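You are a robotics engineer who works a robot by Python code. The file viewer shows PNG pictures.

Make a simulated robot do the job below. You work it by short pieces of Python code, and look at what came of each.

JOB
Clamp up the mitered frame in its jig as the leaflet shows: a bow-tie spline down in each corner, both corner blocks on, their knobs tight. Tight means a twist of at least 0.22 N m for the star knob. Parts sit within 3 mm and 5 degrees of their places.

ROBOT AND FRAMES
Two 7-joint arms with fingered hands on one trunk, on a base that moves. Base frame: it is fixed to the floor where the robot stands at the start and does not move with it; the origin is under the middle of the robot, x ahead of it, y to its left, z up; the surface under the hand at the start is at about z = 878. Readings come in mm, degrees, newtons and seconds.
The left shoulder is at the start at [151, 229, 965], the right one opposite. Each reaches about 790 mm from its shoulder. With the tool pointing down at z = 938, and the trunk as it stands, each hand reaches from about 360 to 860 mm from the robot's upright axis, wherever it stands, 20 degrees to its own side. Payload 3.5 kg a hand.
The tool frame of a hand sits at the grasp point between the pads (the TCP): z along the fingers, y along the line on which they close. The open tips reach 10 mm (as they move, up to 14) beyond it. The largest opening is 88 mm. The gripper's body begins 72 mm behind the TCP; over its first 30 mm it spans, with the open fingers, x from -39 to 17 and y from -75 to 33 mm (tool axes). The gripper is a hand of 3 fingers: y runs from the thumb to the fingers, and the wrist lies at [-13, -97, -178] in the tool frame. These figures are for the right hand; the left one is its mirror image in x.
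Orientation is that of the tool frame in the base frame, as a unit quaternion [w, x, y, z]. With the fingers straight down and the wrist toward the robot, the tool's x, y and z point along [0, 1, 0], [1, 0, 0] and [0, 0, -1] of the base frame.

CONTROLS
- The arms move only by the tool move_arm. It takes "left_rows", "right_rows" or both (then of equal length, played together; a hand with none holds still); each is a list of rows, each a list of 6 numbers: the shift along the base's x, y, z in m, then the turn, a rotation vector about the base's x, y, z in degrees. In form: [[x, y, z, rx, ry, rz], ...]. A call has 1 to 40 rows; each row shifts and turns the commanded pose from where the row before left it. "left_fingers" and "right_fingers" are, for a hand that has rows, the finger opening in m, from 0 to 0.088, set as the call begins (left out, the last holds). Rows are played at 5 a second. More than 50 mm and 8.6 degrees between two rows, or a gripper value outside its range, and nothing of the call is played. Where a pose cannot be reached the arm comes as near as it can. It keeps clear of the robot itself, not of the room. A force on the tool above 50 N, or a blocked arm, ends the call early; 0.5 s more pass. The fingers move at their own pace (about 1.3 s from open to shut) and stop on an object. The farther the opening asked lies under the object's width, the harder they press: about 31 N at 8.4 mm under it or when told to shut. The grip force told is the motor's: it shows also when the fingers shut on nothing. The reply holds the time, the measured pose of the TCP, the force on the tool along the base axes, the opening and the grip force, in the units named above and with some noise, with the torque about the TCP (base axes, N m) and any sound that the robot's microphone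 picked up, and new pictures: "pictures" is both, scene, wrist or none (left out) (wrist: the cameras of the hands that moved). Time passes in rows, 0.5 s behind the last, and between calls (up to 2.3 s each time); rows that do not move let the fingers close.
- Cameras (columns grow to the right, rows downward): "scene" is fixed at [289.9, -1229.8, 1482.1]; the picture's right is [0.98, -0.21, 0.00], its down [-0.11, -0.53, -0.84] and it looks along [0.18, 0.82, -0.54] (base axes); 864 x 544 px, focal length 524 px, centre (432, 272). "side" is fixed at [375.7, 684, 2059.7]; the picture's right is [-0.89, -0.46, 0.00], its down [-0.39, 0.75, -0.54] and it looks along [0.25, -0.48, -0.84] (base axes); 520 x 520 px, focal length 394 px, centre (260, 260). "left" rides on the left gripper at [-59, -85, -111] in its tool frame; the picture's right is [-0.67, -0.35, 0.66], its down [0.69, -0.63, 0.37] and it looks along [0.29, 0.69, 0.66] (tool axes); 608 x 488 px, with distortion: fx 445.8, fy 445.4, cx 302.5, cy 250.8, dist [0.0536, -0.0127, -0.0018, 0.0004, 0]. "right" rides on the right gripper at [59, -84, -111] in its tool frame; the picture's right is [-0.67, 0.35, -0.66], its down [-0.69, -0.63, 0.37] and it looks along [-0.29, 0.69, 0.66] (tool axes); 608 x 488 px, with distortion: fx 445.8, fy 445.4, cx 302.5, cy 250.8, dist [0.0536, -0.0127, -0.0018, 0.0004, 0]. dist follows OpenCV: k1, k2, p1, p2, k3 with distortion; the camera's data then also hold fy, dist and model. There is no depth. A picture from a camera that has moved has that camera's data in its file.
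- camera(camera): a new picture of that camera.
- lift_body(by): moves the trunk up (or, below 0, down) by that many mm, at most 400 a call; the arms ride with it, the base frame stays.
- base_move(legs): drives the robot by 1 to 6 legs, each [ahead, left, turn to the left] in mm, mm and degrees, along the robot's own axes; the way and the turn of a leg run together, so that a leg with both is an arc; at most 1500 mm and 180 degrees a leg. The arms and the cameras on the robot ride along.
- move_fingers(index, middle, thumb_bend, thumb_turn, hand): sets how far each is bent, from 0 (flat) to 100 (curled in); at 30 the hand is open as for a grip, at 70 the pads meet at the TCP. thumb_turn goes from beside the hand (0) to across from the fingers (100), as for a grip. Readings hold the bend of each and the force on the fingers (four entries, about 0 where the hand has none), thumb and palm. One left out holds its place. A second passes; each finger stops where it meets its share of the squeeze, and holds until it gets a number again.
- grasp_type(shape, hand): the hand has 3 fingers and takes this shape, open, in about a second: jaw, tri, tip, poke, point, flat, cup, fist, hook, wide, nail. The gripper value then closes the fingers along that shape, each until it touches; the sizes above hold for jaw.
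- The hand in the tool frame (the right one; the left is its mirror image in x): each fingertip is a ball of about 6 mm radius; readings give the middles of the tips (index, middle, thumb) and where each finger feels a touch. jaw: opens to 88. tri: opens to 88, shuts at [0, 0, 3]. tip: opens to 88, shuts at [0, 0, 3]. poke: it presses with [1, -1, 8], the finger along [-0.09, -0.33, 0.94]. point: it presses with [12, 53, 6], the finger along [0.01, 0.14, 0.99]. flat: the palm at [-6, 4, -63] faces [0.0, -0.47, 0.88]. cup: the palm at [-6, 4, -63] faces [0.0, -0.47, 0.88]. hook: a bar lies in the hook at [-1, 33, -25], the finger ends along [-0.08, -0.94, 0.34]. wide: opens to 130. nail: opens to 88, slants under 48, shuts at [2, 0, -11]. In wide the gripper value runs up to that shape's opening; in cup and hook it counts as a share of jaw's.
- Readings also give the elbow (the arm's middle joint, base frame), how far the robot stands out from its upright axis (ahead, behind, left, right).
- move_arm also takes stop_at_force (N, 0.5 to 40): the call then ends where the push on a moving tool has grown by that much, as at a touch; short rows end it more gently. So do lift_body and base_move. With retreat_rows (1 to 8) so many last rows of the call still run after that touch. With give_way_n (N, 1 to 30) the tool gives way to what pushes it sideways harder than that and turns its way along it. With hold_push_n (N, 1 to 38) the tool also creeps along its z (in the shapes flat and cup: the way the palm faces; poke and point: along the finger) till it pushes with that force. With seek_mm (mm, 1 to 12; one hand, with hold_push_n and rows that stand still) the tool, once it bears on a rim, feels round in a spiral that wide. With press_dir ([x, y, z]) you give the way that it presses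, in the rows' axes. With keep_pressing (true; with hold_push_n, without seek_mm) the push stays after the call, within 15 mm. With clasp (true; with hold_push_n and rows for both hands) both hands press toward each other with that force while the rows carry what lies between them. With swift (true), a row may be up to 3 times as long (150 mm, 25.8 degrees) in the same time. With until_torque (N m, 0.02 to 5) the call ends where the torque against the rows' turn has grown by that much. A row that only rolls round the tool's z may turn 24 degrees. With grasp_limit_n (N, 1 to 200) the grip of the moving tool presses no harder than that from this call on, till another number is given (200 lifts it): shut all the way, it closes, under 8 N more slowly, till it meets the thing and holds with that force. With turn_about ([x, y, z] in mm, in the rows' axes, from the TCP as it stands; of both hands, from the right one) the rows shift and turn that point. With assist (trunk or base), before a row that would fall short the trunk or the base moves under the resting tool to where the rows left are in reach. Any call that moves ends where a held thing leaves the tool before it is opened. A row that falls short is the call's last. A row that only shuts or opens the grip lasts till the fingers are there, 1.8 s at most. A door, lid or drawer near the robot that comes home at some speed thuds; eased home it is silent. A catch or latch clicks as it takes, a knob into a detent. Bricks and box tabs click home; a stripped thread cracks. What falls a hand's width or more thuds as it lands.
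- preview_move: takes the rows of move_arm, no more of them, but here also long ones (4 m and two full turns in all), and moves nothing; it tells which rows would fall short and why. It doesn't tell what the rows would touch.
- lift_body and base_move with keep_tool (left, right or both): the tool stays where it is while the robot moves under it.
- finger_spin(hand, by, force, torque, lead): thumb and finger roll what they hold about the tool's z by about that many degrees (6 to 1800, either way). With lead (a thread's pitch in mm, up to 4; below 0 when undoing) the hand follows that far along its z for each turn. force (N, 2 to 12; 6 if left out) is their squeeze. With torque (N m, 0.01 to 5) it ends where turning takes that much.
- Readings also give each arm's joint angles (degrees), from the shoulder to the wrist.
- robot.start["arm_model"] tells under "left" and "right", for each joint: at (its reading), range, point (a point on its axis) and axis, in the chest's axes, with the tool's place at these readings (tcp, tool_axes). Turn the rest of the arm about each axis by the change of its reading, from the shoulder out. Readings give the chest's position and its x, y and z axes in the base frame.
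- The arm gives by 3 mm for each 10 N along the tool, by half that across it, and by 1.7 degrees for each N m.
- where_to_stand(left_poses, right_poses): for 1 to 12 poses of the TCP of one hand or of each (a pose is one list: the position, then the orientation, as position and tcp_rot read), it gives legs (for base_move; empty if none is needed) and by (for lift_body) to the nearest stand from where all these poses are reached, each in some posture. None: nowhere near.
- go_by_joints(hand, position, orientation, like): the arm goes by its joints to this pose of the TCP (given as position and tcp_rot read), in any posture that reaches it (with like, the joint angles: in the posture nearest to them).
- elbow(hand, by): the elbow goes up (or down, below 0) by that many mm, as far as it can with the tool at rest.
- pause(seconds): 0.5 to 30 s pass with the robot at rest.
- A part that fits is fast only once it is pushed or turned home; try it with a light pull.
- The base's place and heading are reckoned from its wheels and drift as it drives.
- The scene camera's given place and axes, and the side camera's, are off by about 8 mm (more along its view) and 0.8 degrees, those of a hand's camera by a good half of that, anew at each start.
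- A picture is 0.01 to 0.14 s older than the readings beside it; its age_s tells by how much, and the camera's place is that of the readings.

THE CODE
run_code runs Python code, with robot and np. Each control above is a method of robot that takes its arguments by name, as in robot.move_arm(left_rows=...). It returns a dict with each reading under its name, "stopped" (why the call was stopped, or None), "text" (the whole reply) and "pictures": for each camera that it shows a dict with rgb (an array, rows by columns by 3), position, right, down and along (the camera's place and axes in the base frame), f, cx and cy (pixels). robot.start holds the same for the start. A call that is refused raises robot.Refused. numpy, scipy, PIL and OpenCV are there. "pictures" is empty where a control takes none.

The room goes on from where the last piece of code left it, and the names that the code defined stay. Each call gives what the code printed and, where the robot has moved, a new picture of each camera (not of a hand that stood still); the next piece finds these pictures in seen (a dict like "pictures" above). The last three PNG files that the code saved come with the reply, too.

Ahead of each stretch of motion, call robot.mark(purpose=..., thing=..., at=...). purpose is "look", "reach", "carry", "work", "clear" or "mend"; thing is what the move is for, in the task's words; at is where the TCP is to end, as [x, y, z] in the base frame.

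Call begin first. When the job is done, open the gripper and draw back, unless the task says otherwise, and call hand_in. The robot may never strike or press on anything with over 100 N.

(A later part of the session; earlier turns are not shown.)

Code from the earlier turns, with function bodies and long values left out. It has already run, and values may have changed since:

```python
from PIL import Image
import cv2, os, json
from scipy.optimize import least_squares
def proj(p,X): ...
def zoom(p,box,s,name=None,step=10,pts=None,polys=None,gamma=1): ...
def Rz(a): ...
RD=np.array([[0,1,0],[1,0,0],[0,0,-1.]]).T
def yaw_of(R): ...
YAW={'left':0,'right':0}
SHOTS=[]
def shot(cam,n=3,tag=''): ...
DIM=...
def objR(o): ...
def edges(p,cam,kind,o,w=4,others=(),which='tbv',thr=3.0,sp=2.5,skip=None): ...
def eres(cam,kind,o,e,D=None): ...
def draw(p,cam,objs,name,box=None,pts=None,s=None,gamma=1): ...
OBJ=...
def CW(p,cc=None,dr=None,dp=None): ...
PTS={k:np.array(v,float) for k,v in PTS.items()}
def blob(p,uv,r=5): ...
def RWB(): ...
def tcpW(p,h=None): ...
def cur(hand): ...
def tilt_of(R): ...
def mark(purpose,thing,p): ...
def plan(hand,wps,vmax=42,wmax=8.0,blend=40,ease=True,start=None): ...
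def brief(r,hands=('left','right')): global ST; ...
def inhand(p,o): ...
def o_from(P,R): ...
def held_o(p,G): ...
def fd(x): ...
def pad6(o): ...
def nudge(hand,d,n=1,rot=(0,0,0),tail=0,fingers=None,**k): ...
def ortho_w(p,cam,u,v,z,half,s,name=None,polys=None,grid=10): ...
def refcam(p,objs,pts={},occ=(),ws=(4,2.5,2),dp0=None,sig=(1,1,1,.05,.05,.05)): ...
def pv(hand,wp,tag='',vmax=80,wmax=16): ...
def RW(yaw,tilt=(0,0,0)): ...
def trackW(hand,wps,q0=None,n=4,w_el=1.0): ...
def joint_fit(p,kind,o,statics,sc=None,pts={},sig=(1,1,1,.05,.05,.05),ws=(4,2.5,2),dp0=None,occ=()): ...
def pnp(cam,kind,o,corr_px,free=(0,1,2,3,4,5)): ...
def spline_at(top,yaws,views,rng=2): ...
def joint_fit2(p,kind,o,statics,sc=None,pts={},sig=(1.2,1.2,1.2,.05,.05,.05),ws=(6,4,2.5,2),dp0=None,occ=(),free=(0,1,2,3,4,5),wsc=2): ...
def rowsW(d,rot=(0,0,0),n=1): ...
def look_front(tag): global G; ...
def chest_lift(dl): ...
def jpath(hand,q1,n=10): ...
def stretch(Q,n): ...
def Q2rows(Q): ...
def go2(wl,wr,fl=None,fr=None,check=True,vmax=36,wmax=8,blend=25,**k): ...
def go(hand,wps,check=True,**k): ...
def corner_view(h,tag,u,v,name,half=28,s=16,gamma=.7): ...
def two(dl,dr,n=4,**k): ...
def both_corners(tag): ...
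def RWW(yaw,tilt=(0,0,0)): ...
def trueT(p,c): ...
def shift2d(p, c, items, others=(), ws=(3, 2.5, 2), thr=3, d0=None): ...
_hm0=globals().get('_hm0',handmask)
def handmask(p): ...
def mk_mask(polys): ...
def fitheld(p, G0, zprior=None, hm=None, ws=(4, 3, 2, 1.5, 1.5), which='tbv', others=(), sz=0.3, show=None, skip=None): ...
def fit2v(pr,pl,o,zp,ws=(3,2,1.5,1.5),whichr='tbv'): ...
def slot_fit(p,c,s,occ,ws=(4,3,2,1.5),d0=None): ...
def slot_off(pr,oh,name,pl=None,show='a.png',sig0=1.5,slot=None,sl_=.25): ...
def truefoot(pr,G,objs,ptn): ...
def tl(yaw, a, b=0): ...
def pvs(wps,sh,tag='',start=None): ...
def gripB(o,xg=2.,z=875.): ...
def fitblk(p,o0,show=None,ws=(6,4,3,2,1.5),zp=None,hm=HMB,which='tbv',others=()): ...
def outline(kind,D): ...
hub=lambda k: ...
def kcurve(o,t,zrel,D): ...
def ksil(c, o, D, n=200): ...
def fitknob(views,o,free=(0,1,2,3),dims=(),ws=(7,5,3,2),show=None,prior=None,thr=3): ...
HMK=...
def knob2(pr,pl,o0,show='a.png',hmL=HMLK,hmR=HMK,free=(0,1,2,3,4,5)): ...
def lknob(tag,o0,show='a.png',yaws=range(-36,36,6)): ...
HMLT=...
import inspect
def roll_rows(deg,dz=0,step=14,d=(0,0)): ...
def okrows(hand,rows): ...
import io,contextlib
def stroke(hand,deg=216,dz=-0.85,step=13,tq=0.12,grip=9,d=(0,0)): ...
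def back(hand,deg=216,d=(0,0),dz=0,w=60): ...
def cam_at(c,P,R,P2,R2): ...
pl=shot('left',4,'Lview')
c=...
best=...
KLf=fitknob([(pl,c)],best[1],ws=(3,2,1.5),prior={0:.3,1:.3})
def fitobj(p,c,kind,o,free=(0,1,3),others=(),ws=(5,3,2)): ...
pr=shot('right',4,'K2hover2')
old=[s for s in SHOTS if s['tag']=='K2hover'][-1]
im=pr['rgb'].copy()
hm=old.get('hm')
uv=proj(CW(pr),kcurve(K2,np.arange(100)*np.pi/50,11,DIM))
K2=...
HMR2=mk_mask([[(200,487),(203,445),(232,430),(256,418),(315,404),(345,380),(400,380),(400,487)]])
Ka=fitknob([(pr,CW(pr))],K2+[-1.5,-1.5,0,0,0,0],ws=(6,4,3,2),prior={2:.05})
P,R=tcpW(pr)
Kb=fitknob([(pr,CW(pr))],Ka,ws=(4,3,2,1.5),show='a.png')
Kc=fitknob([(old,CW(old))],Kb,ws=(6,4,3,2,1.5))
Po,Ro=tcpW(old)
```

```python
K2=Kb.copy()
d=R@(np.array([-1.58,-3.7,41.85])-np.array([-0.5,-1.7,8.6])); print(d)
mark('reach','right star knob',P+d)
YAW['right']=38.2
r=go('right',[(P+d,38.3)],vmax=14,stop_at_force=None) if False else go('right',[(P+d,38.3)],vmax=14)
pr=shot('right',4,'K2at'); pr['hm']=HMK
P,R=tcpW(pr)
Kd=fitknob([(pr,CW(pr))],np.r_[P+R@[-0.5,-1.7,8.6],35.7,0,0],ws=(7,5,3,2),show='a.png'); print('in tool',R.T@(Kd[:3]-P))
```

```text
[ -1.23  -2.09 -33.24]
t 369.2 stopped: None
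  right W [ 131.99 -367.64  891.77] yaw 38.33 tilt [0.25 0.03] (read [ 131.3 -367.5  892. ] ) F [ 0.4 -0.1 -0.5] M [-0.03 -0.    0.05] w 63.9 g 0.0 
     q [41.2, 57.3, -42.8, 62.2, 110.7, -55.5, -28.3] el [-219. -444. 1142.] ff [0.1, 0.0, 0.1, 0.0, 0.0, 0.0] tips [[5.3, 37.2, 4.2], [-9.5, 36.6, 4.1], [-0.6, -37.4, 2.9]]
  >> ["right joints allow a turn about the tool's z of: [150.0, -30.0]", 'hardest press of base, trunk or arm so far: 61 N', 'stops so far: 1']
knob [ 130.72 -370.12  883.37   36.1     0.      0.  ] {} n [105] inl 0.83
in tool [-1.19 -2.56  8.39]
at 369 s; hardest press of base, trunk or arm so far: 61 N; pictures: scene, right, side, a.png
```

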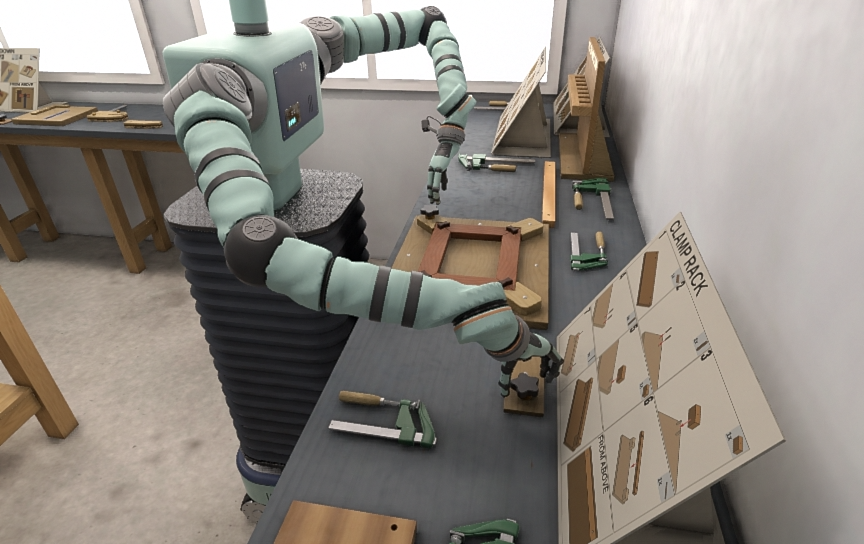

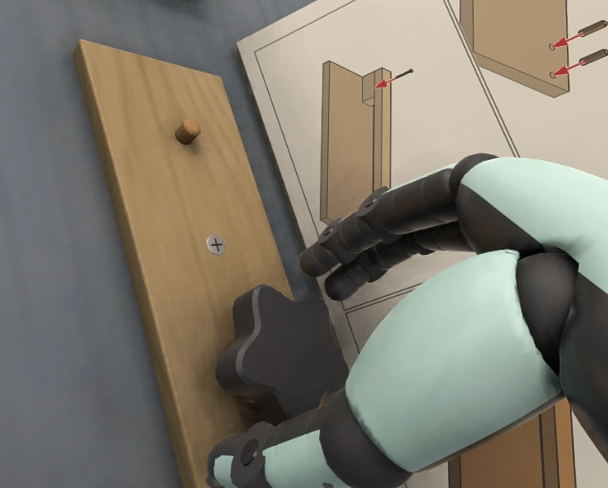

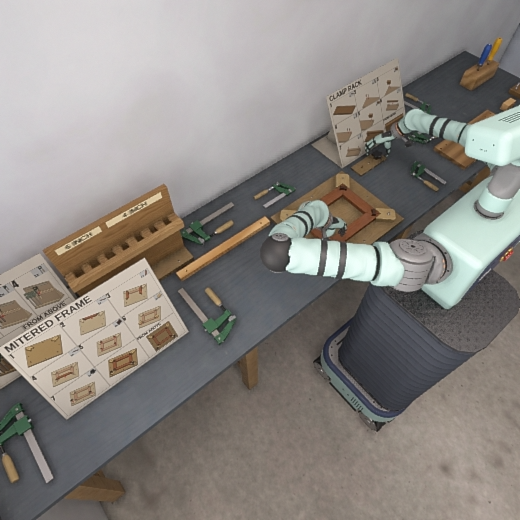

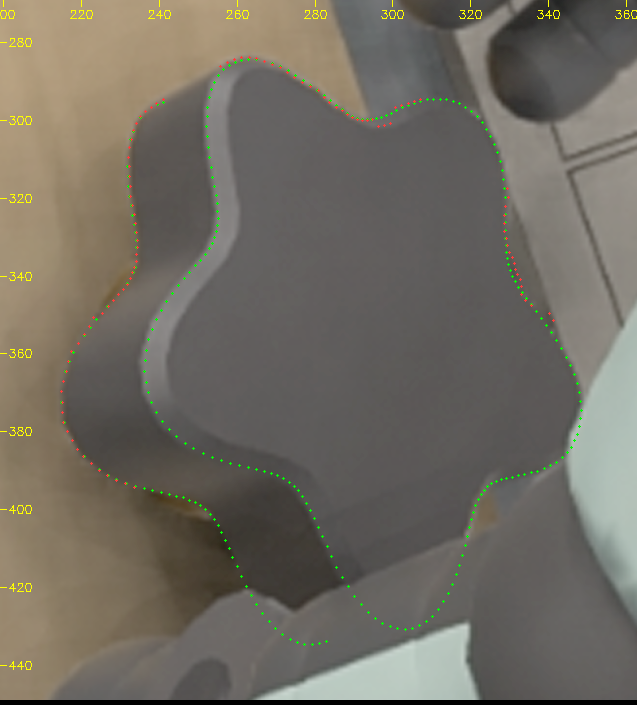

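```python
r=brief(robot.move_arm(right_rows=[[0.]*6]*3,right_fingers=0.,grasp_limit_n=14),('right',))
assert 26<r['right_width']<36
mark('carry','right star knob',[-120,-150,933])
r=nudge('right',(0,0,26),n=4)
pr=shot('right',4,'K2held'); pr['hm']=HMK
P,R=tcpW(pr)
Kd=fitknob([(pr,CW(pr))],np.r_[P+R@[-0.8,-2,8.4],36,0,0],free=(0,1,2,3,4,5),prior={4:2,5:2},ws=(7,5,3,2),show='a.png'); print('in tool',R.T@(Kd[:3]-P))
```

```text
t 371.4 stopped: None
  right W [ 132.01 -367.79  891.75] yaw 38.34 tilt [0.21 0.03] (read [ 131.4 -367.6  892. ] ) F [0.2 0.4 0.3] M [-0.03 -0.01  0.02] w 29.2 g 14.3 
     q [41.2, 57.3, -42.8, 62.3, 110.7, -55.5, -28.3] el [-219. -444. 1142.] ff [7.5, 4.8, 0.1, 0.0, 13.0, 0.1] tips [[5.6, 19.1, 2.3], [-10.4, 18.9, 2.8], [-0.1, -24.4, 2.2]]
  >> ["right joints allow a turn about the tool's z of: [150.0, -30.0]", 'hardest press of base, trunk or arm so far: 61 N', 'stops so far: 1']
t 372.7 stopped: None
  right W [ 130.85 -368.36  917.25] yaw 38.20 tilt [0.18 0.08] (read [ 129.8 -369.4  916.5] ) F [-0.7  0.1  0.5] M [-0.03 -0.03  0.02] w 29.1 g 14.0 
     q [42.1, 60.0, -42.6, 65.8, 111.1, -57.3, -24.6] el [-219. -454. 1157.] ff [7.6, 5.0, 0.0, 0.0, 13.0, 0.1] tips [[5.6, 19.1, 2.3], [-10.4, 18.9, 2.8], [0.0, -24.0, 3.7]]
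  >> ["right joints allow a turn about the tool's z of: [160.0, -40.0]", 'hardest press of base, trunk or arm so far: 61 N', 'stops so far: 1']
knob [ 129.03 -370.72  908.95   35.59    2.76    0.01] {} n [96] inl 0.92
in tool [-0.76 -2.89  8.3 ]
at 373 s; hardest press of base, trunk or arm so far: 61 N; pictures: scene, right, side, a.png
```

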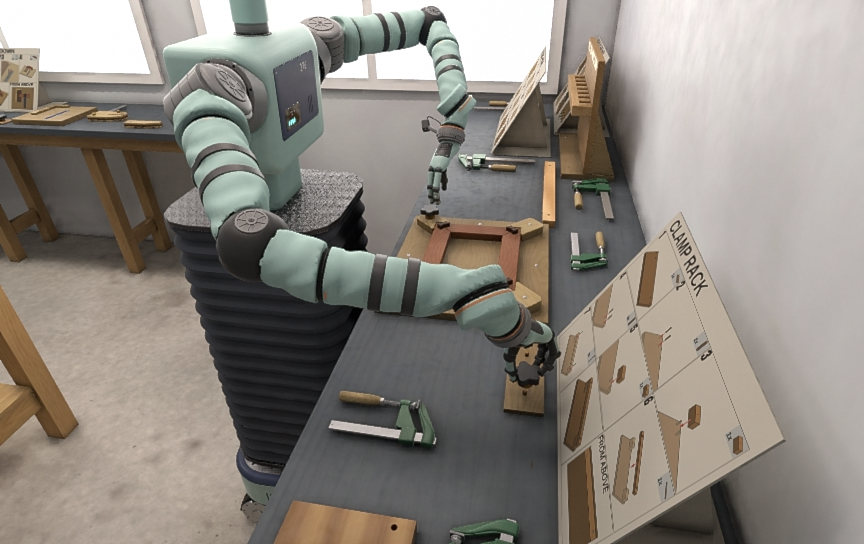

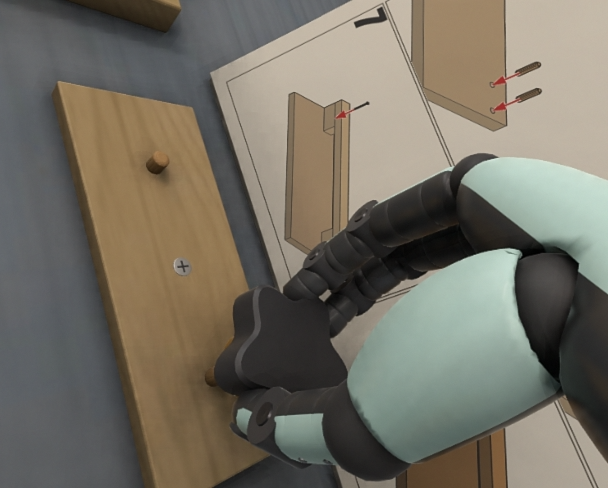

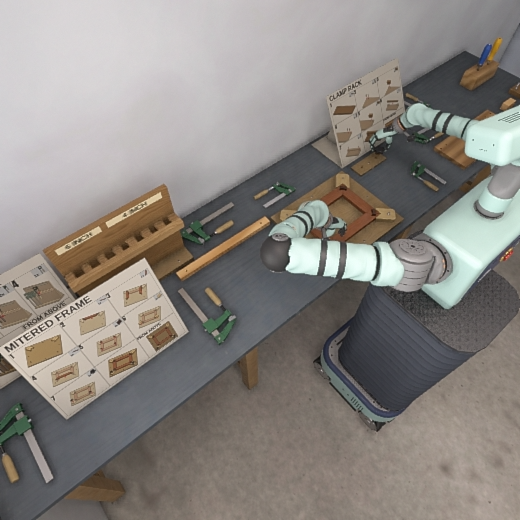

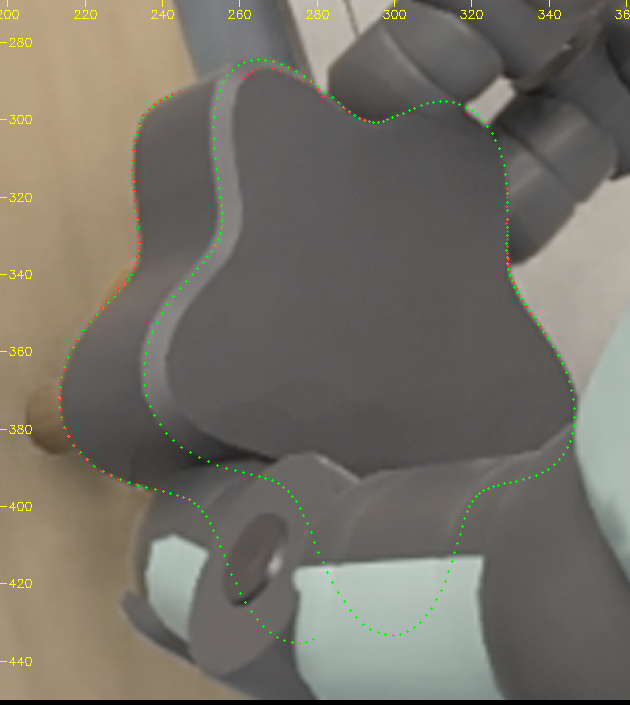

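```python
GK=inhand(pr,np.r_[Kd[:4],0,0]); print(GK)
Y0=226
Pt=np.array([-120.05,-149.98,933.5])-(Rz(Y0)@RD@GK[0])*[1,1,0]; print(Pt)
wps=[(np.array([112,-352,950.]),46),(Pt+[6,-6,17],Y0-6),(Pt,Y0)]
pv('right',wps,'carry')
pv('right',wps+[(Pt-[0,0,7],Y0),(Pt-[0,0,8],Y0-216)],'carry+stroke')
trackW('right',wps+[(Pt-[0,0,7],Y0),(Pt-[0,0,8],Y0-108),(Pt-[0,0,8],Y0-216)])
rows,Q=plan('right',wps,vmax=36,wmax=8.4,blend=18); print(len(rows)); print(np.round(Q[:,:4]))
```

```text
(array([-0.76, -2.89,  8.3 ]), array([[-0.05,  1.  ,  0.  ],
       [ 1.  ,  0.05,  0.  ],
       [ 0.  ,  0.  , -1.  ]]))
[-121.51 -152.59  933.5 ]
carry 12 every row is in reach
carry+stroke 26 every row is in reach
    [-115.51 -158.59  950.5   220.      0.      0.      0.  ] [  79.   45.  -93.  109.  143. -120. -100.] worst 0.0 j5max 150 el [-117. -347. 1238.]
    [-121.51 -152.59  933.5   226.      0.      0.      0.  ] [  84.   41. -102.  109.  138. -110. -108.] worst 0.0 j5max 141 el [-106. -324. 1253.]
    [-121.51 -152.59  926.5   226.      0.      0.      0.  ] [  83.   40. -101.  108.  137. -110. -108.] worst 0.0 j5max 138 el [-106. -323. 1246.]
    [-121.51 -152.59  925.5   118.      0.      0.      0.  ] [ 44.  64. -61. 116. 122. -74. -49.] worst 0.0 j5max 142 el [-234. -462. 1164.]
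    [-121.51 -152.59  925.5    10.      0.      0.      0.  ] [  10.   46.  -41.  142.   43. -104.   85.] worst 0.0 j5max 102 el [-350. -429. 1036.]
25
[[ 131. -368.  917.   38.]
 [ 125. -363.  927.   41.]
 [ 112. -352.  945.   47.]
 [ 100. -342.  950.   55.]
 [  90. -333.  950.   63.]
 [  79. -324.  950.   71.]
 [  68. -315.  950.   80.]
 [  57. -306.  950.   88.]
 [  47. -297.  950.   96.]
 [  36. -287.  950.  104.]
 [  25. -278.  950.  112.]
 [  15. -269.  950.  120.]
 [   4. -260.  950.  129.]
 [  -7. -251.  950.  137.]
 [ -17. -242.  950.  145.]
 [ -28. -233.  950.  153.]
 [ -39. -224.  950.  161.]
 [ -49. -215.  950.  169.]
 [ -60. -206.  950.  178.]
 [ -71. -197.  950.  186.]
 [ -82. -187.  950.  194.]
 [ -92. -178.  950.  202.]
 [-103. -169.  950.  210.]
 [-113. -160.  948.  219.]
 [-120. -154.  939.  224.]
 [-122. -153.  934.  226.]]
at 373 s; hardest press of base, trunk or arm so far: 61 N; pictures: scene, side
```

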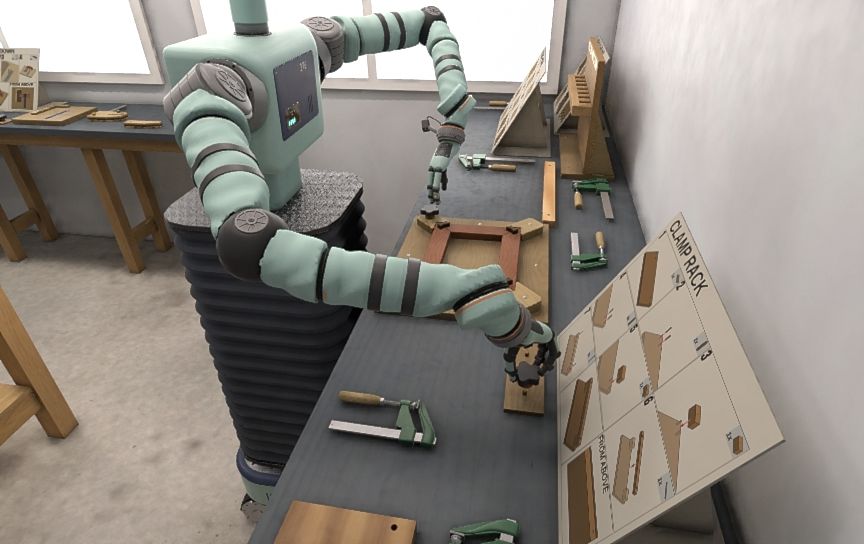

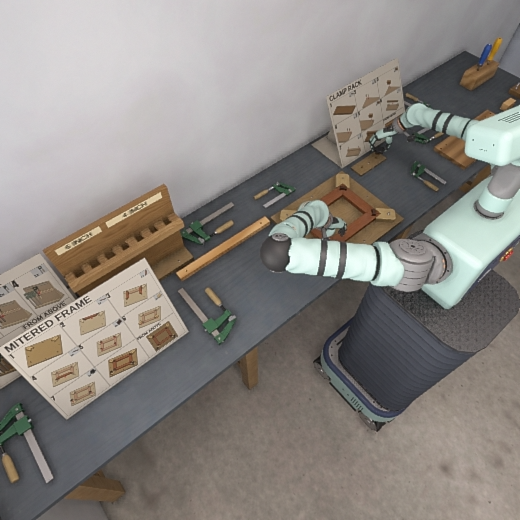

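```python
Y0=230
Pt=np.array([-120.05,-149.98,934.])-(Rz(Y0)@RD@GK[0])*[1,1,0]
wps=[(np.array([112,-352,950.]),46),(Pt+[6,-6,16],Y0-6),(Pt,Y0)]
mark('carry','right star knob',Pt)
r=go('right',wps,vmax=36,wmax=8.4,blend=18)
pr=shot('right',4,'K2over'); pl=shot('left',4,'K2overL')
Image.fromarray(pl['rgb'][40:200,150:330]).resize((900,800),Image.BICUBIC).save('b.png')
```

```text
t 378.6 stopped: None
  right W [-121.26 -152.45  934.66] yaw -130.00 tilt [0.27 0.08] (read [-121.5 -152.4  934.5] ) F [ 0.4  0.3 -0.4] M [-0.01  0.02  0.02] w 29.0 g 14.0 
     q [69.7, 41.5, -84.9, 110.5, 142.0, -134.3, -94.0] el [-118. -345. 1191.] ff [9.0, 7.3, 0.0, 0.0, 13.0, 0.0] tips [[5.6, 19.1, 2.3], [-10.4, 18.9, 2.8], [0.9, -23.9, 2.6]]
  >> ["right joints allow a turn about the tool's z of: [290.0, -90.0]", 'hardest press of base, trunk or arm so far: 61 N', 'stops so far: 1']
at 379 s; hardest press of base, trunk or arm so far: 61 N; pictures: scene, right, side, b.png
```

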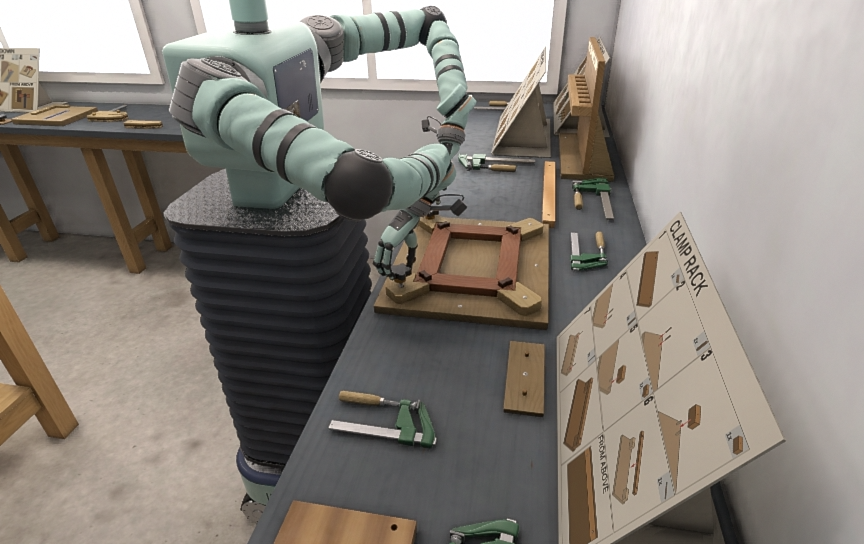

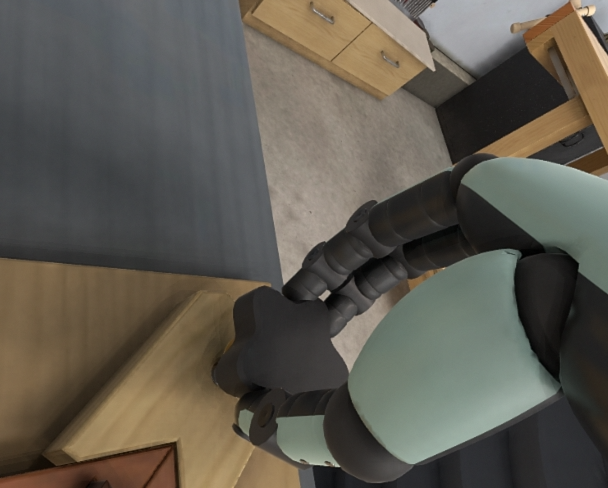

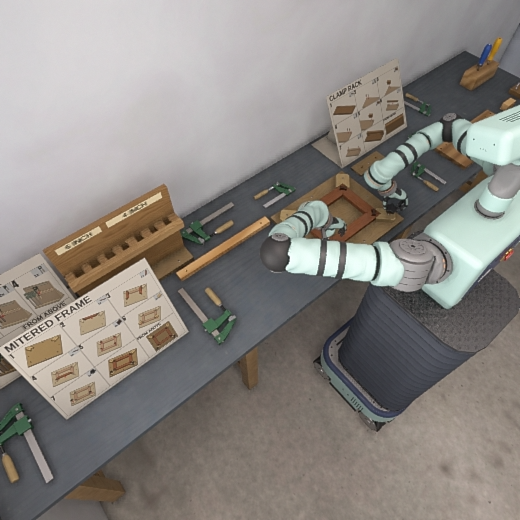

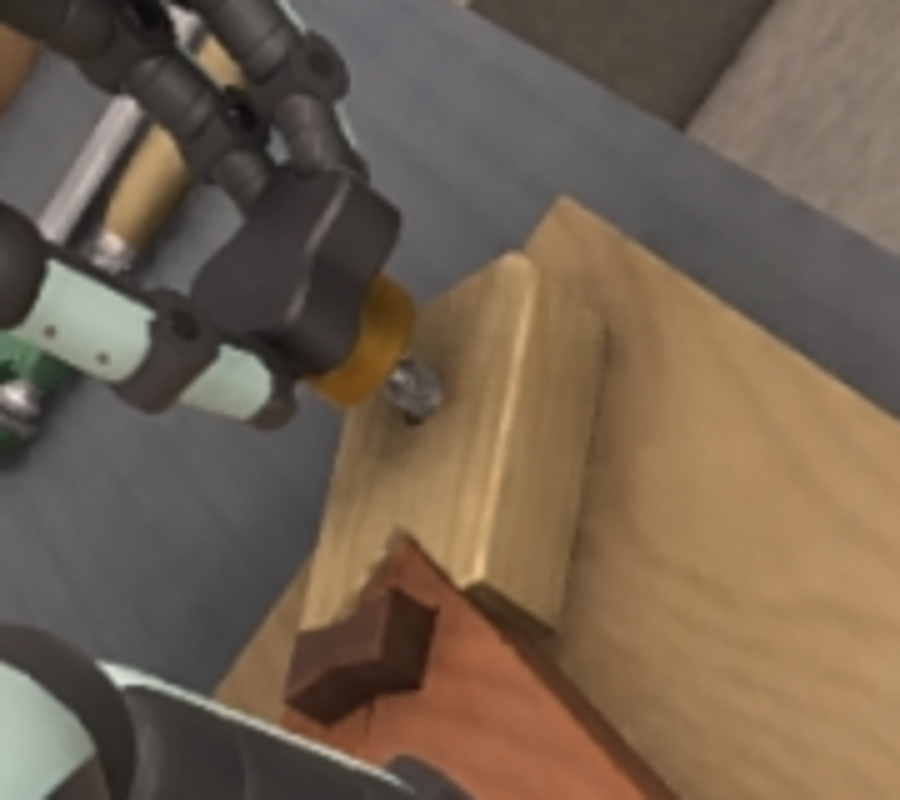

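```python
def knob2R(pr,pl,o0,free=(0,1,2,3,4,5),show='a.png'):
    occ=[('K',o0),('K',KLf),OBJ['Q3'],OBJ['Q4']]
    pl['hm']=HMLT|mk_mask([[(100,0),(235,0),(235,75),(215,125),(100,125)]])
    c3=refcam(pl,['J','RL','RF','CR','CL'],{'SF':blob(pl,proj(CW(pl),PTS['SF']),6)},occ=occ,ws=(6,4,3,2),sig=(1.5,1.5,1.5,.1,.1,.1))
    pr['hm']=HMK
    c2=refcam(pr,['J','CR','RF'],{},occ=occ,ws=(7,5,3,2),sig=(1.5,1.5,1.5,.05,.05,.05))
    Pt,Rt=trueT(pr,c2); g=inhand(pr,o0); o1=o_from(Pt+Rt@g[0],Rt@g[1]); print('true tcp',Pt,'right only',o1)
    pl['hm']=HMLR
    o=fitknob([(pr,c2),(pl,c3)],o1,free=free,ws=(4,3,2,1.5),prior={4:2,5:2} if 4 in free else None,show=show)
    print('hub foot',o[:3]+objR(o)@[0,0,-12.3]); return o,c2,c3
HMLR=mk_mask([[(170,95),(192,97),(208,112),(212,128),(170,128)],[(185,55),(225,55),(224,77),(206,76),(200,85),(185,80)]])
o0=pad6(held_o(pr,GK)); pr['hm']=HMK
o0=fitknob([(pr,CW(pr))],o0,ws=(4,3,2)); P,R=tcpW(pr); print('in tool',R.T@(o0[:3]-P))
oR,c2,c3=knob2R(pr,pl,o0)
# overlay of hub and stud in the left view
def ring(c,ctr,r,Rm=np.eye(3)): t=np.arange(60)*np.pi/30; return proj(c,ctr+(Rm@np.c_[r*np.cos(t),r*np.sin(t),0*t].T).T)
box=(195,75,255,135); s=14; im=zoom(pl,box,s,None,step=10,gamma=.7)
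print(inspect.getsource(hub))
for q in (np.r_[ring(c3,PTS['stR'],4),ring(c3,PTS['stR']-[0,0,9.8],4)]-box[:2])*s: cv2.circle(im,(int(q[0]),int(q[1])),1,(255,0,255),-1)
for q in (ring(c3,oR[:3]+objR(oR)@[0,0,-12.3],12.5,objR(oR))-box[:2])*s: cv2.circle(im,(int(q[0]),int(q[1])),1,(0,255,0),-1)
Image.fromarray(im).save('b.png')
```

```text
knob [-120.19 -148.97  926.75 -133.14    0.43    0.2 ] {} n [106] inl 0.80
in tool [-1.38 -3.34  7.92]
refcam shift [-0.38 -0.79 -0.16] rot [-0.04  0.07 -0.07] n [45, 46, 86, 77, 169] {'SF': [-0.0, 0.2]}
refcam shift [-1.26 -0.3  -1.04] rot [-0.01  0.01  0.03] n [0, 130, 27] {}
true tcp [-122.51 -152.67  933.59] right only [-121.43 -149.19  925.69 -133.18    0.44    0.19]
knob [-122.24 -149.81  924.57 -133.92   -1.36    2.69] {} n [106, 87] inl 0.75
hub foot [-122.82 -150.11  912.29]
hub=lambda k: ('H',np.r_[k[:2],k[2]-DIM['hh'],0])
at 379 s; hardest press of base, trunk or arm so far: 61 N; pictures: a.png, b.png
```

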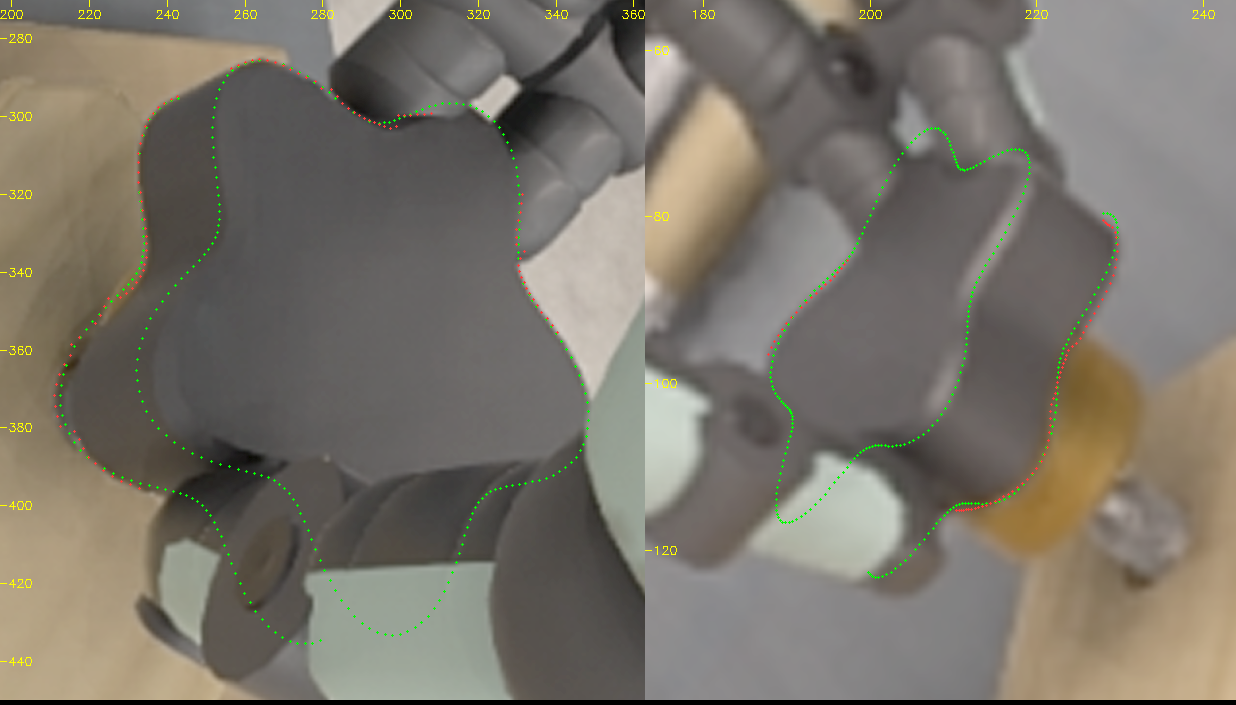

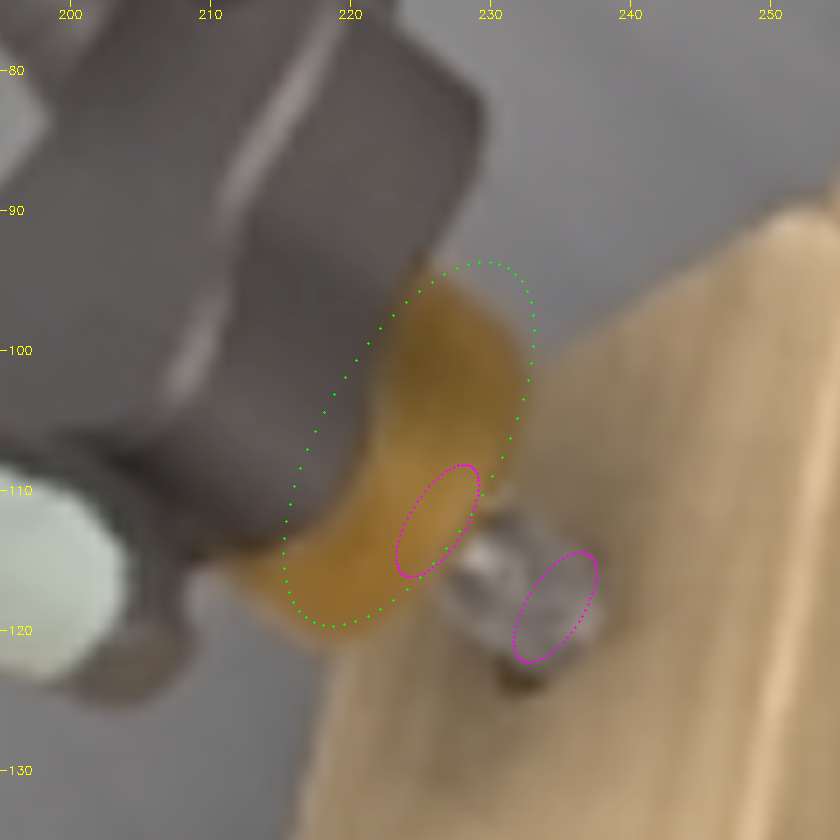

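```python
pr['hm']=HMK
occ=[('K',o0)]
for c_,nm in ((CW(pr),'a.png'),(c2,'b.png')):
    draw(pr,c_,[OBJ['J'],OBJ['CR'],OBJ['RF'],OBJ['RR'],OBJ['Q4']],nm,box=(0,230,330,488),s=3.5,gamma=.7)
print(OBJ['J'],OBJ['RF'],OBJ['RR'],DIM)
```

```text
('J', array([  0.,   0., 860.,   0.])) ('L', array([-79.2,   0.3, 878. , 180. ])) ('S', array([   0.7, -109.7,  878. ,  -90. ])) {'W': 39.83489814879251, 'h': 17.64393528794868, 'a': 4.945596694794613, 'b': 8.004726400110723, 'd': 13.282337637090805, 's': 28.039783257369052, 'LL': 260.01160161160027, 'LS': 200.11042079878902, 'bw': 25.99923671943642, 'bb': 25.934096432905722, 'bn': 27.650422782068627, 'bf': 48.11376317485235, 'bc': 7.946743062600396, 'bh': 19.79326329061476, 'sl': 13.0, 'sb': 7.5, 'sa': 4.42, 'sh': 27.1, 'kR': 19.75, 'kA': 3.4, 'kh': 11.0, 'hR': 11.0, 'hh': 12.3, 'kB': 0.0}
at 379 s; hardest press of base, trunk or arm so far: 61 N; pictures: a.png, b.png
```

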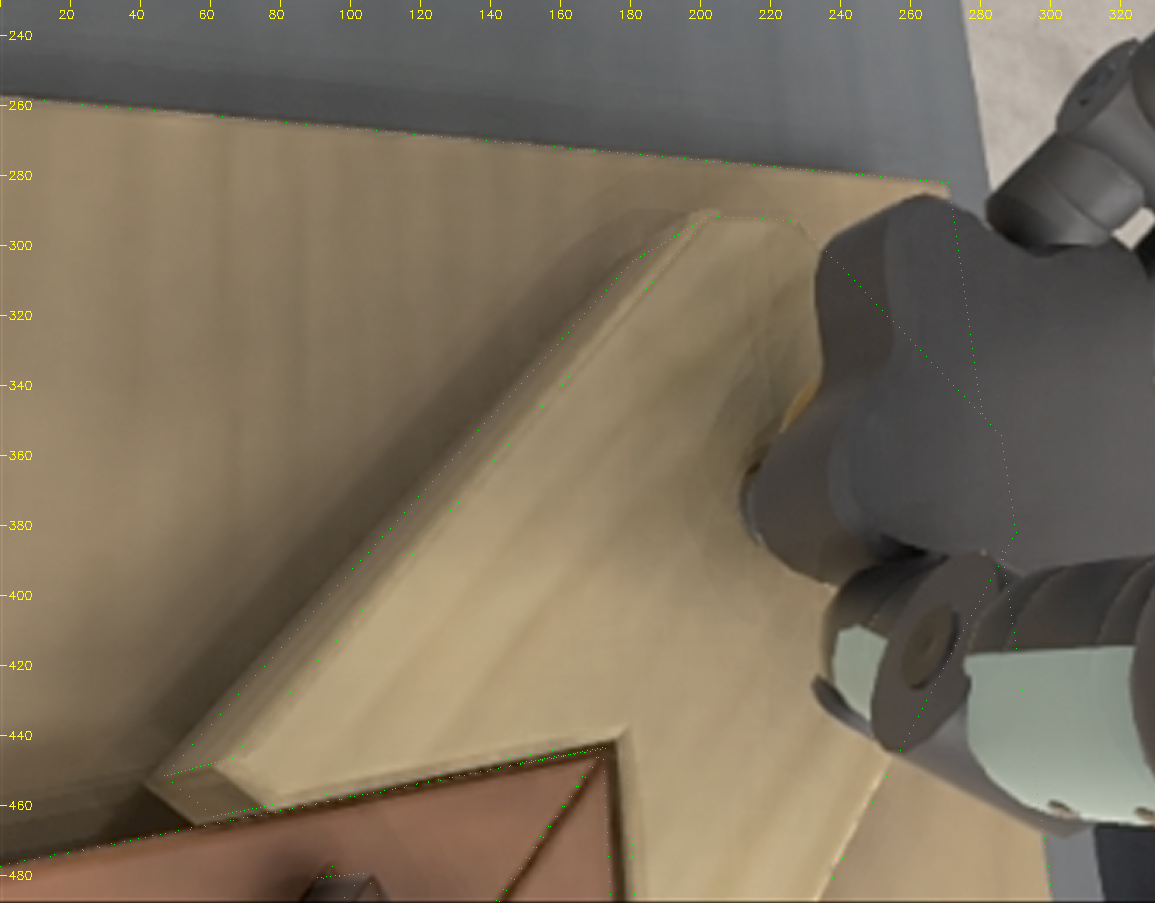

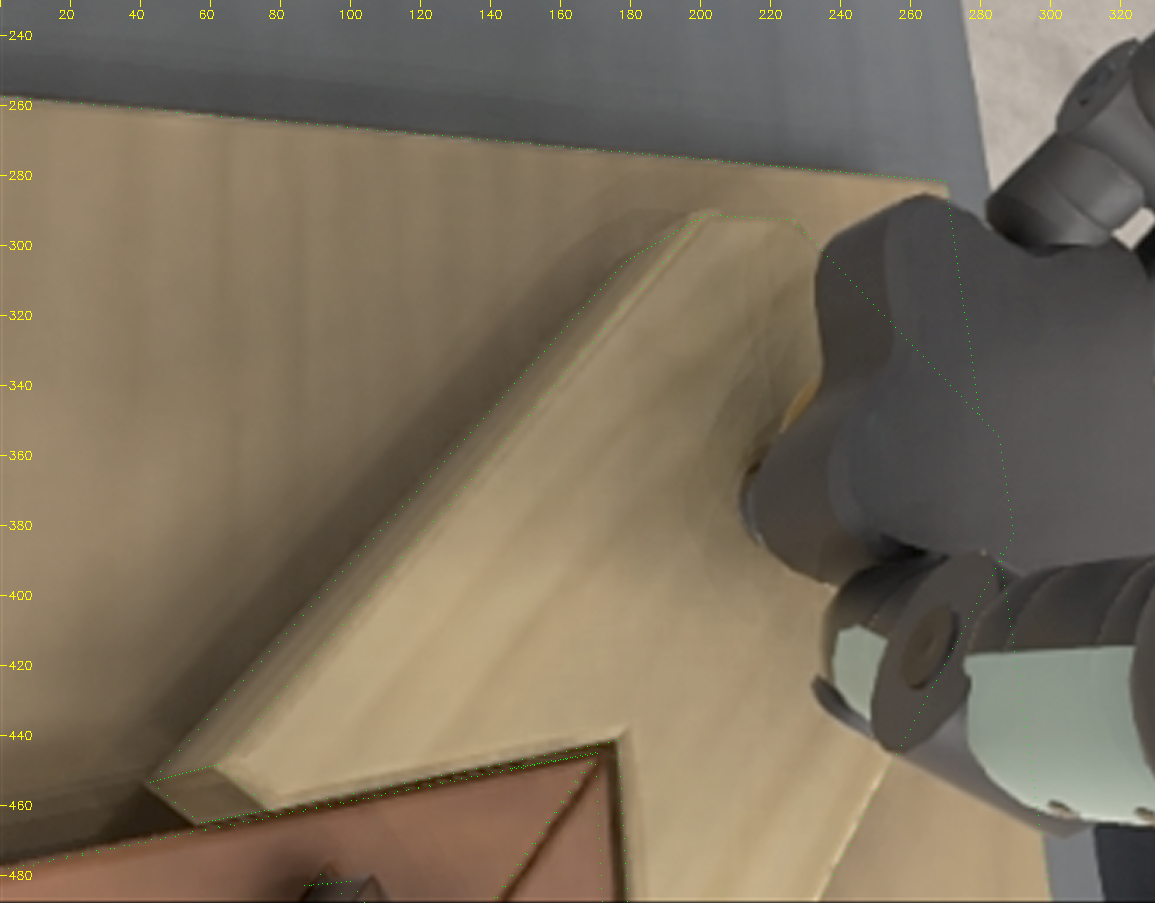

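```python
mark('carry','right star knob',[-121,-153,927])
rows=rowsW((0.3,-0.7,-2.5),n=1)+rowsW((0,0,-7.5),n=6)
r=brief(robot.move_arm(right_rows=rows,stop_at_force=3),('right',))
pr=shot('right',4,'K2on'); pl=shot('left',4,'K2onL'); pr['hm']=HMK
o0=pad6(held_o(pr,GK)); o0=fitknob([(pr,CW(pr))],o0,ws=(4,3,2),show='a.png'); P,R=tcpW(pr); print('in tool',R.T@(o0[:3]-P))
def studview(pl,name='b.png',z=None):
    pl['hm']=HMLT
    c3=refcam(pl,['J','RL','RF','CR','CL'],{'SF':blob(pl,proj(CW(pl),PTS['SF']),6)},occ=[('K',o0),('K',KLf),OBJ['Q3'],OBJ['Q4']],ws=(6,4,3,2),sig=(1.5,1.5,1.5,.1,.1,.1))
    box=(195,75,255,135); s=14; im=zoom(pl,box,s,None,step=10,gamma=.7)
    for zz,col in ((898,(255,0,255)),(903,(0,255,255)),(908,(0,255,0))):
        for q in (ring(c3,np.array([-120.05,-149.97,zz]),12)-box[:2])*s: cv2.circle(im,(int(q[0]),int(q[1])),1,col,-1)
    Image.fromarray(im).save(name); return c3
c3=studview(pl)
```

```text
t 380.4 stopped: stopped in row 7 (right hand): the force on the tool changed by as much as was asked; the commanded pose now lies on the row's line, as far along as the tool got
  right W [-122.26 -152.33  926.35] yaw -130.03 tilt [0.3 0.2] (read [-120.6 -153.   926.9] ) F [ 0.5  1.9 -2.4] M [-0.02  0.04 -0.04] w 29.6 g 14.4 
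     q [68.5, 41.2, -84.8, 109.8, 140.7, -134.2, -94.5] el [-121. -346. 1188.] ff [9.9, 9.8, 0.0, 0.1, 14.6, 0.0] tips [[4.9, 18.1, 3.1], [-9.6, 17.7, 3.8], [1.1, -25.3, 1.9]]
  >> ["right joints allow a turn about the tool's z of: [290.0, -90.0]", 'hardest press of base, trunk or arm so far: 61 N', 'stops so far: 1', "stopped in row 7 (right hand): the force on the tool changed by as much as was asked; the commanded pose now lies on the row's line, as far along as the tool got"]
knob [-119.82 -149.1   918.29 -134.      0.46    0.32] {} n [112] inl 0.82
in tool [-0.16 -4.03  8.07]
refcam shift [-0.48 -0.71 -0.27] rot [-0.03  0.06 -0.08] n [45, 46, 85, 79, 168] {'SF': [-0.0, 0.2]}
at 380 s; hardest press of base, trunk or arm so far: 61 N; pictures: scene, right, side, a.png, b.png
```

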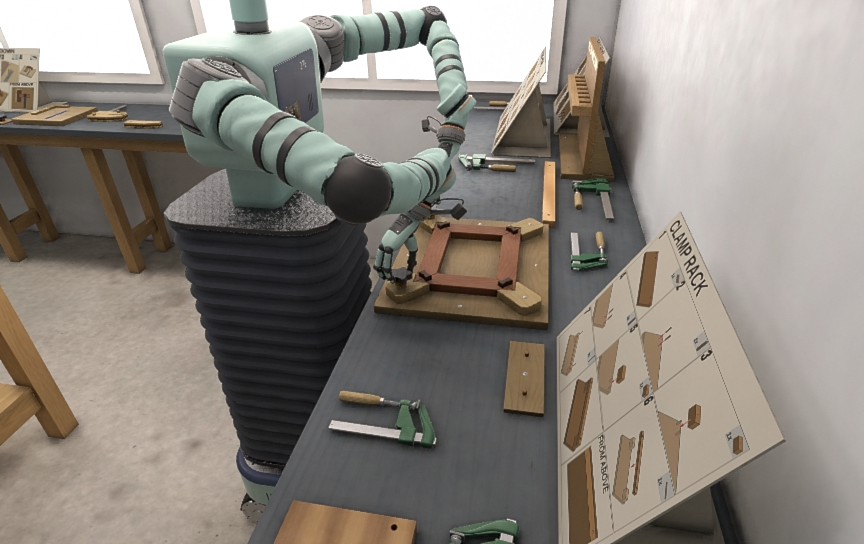

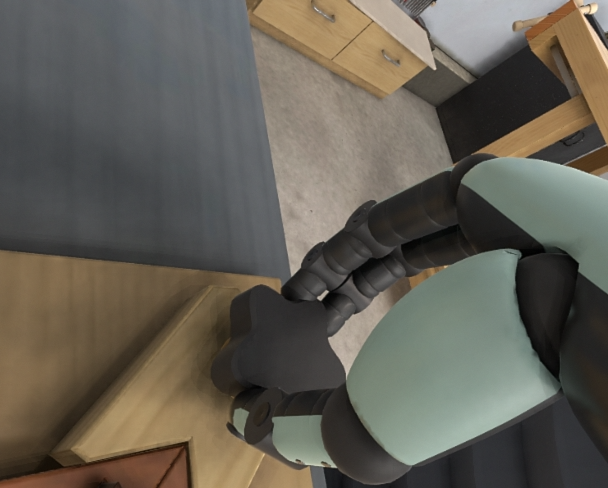

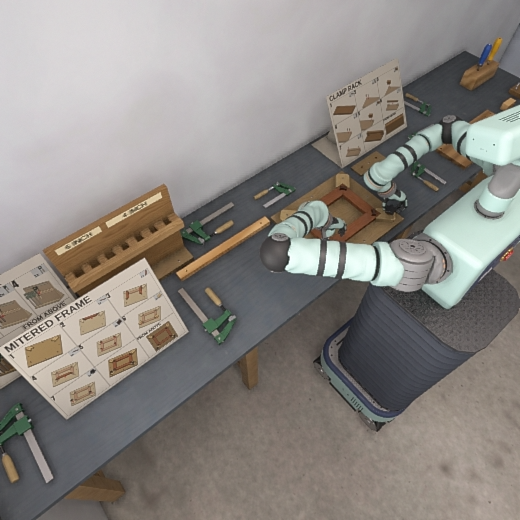

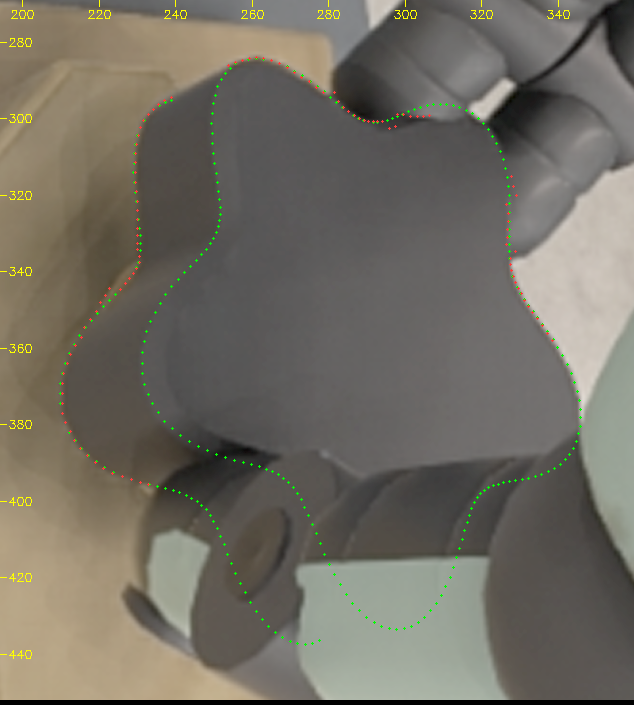

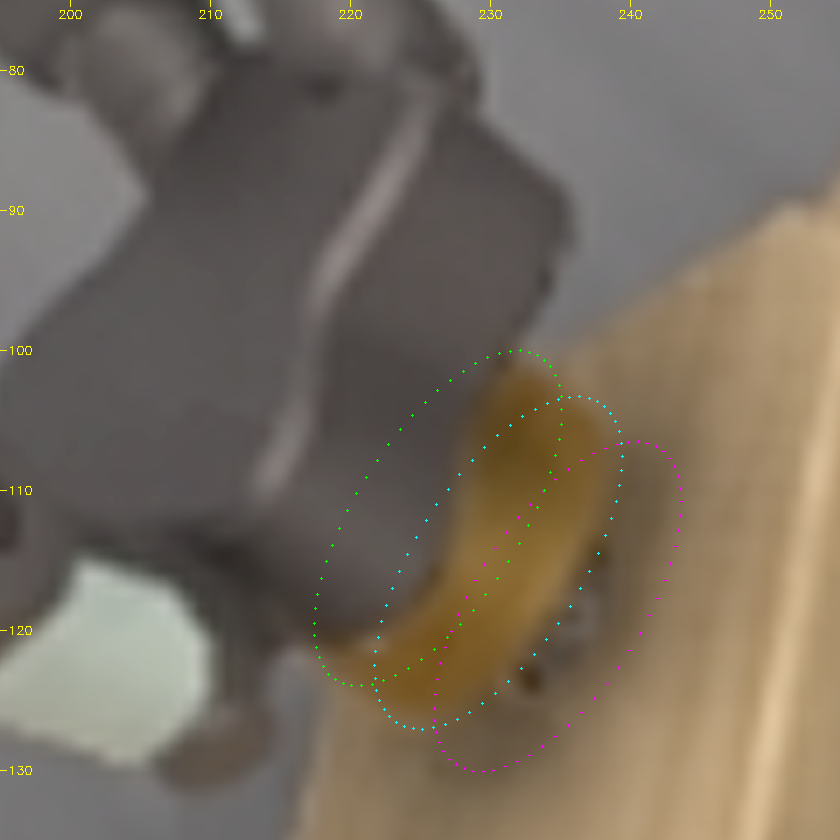

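```python
mark('work','right star knob: screw it down',[-120,-150,925])
P,R=cur('right'); off=R@np.array([-0.5,-3.3,0]); off[2]=0; print(off)
rows=roll_rows(-216,-1.6,step=11.5)
ta=[float(a) for a in RWB()@off]
try:
    t=robot.preview_move(right_rows=rows)['text']; print(t); assert 'every row' in t
    r=brief(robot.move_arm(right_rows=rows,turn_about=ta,until_torque=0.14),('right',))
except robot.Refused as e: print('refused',e)
```

```text
[1.74 2.85 0.  ]
every row is in reach
right fingertips at the last pose, as now bent (base frame): [[408.0, -387.0, 923.0], [405.0, -401.0, 923.0], [364.0, -384.0, 924.0]]
t 385.1 stopped: None
  right W [-117.92 -146.9   926.38] yaw 13.91 tilt [ 0.16 -0.17] (read [-116.1 -149.5  927.1] ) F [-3.2  2.6 -0.2] M [-0.01 -0.    0.04] w 28.9 g 14.8 
     q [18.1, 54.5, -49.8, 142.0, 43.0, -96.6, 89.5] el [-307. -456. 1079.] ff [10.7, 6.6, 0.0, 0.0, 15.8, 0.0] tips [[5.7, 19.3, 3.1], [-9.6, 17.7, 3.8], [-0.2, -25.0, 2.1]]
  >> ["right joints allow a turn about the tool's z of: [80.0, -310.0]", 'hardest press of base, trunk or arm so far: 61 N', 'stops so far: 1']
at 385 s; hardest press of base, trunk or arm so far: 61 N; pictures: scene, right, side
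```

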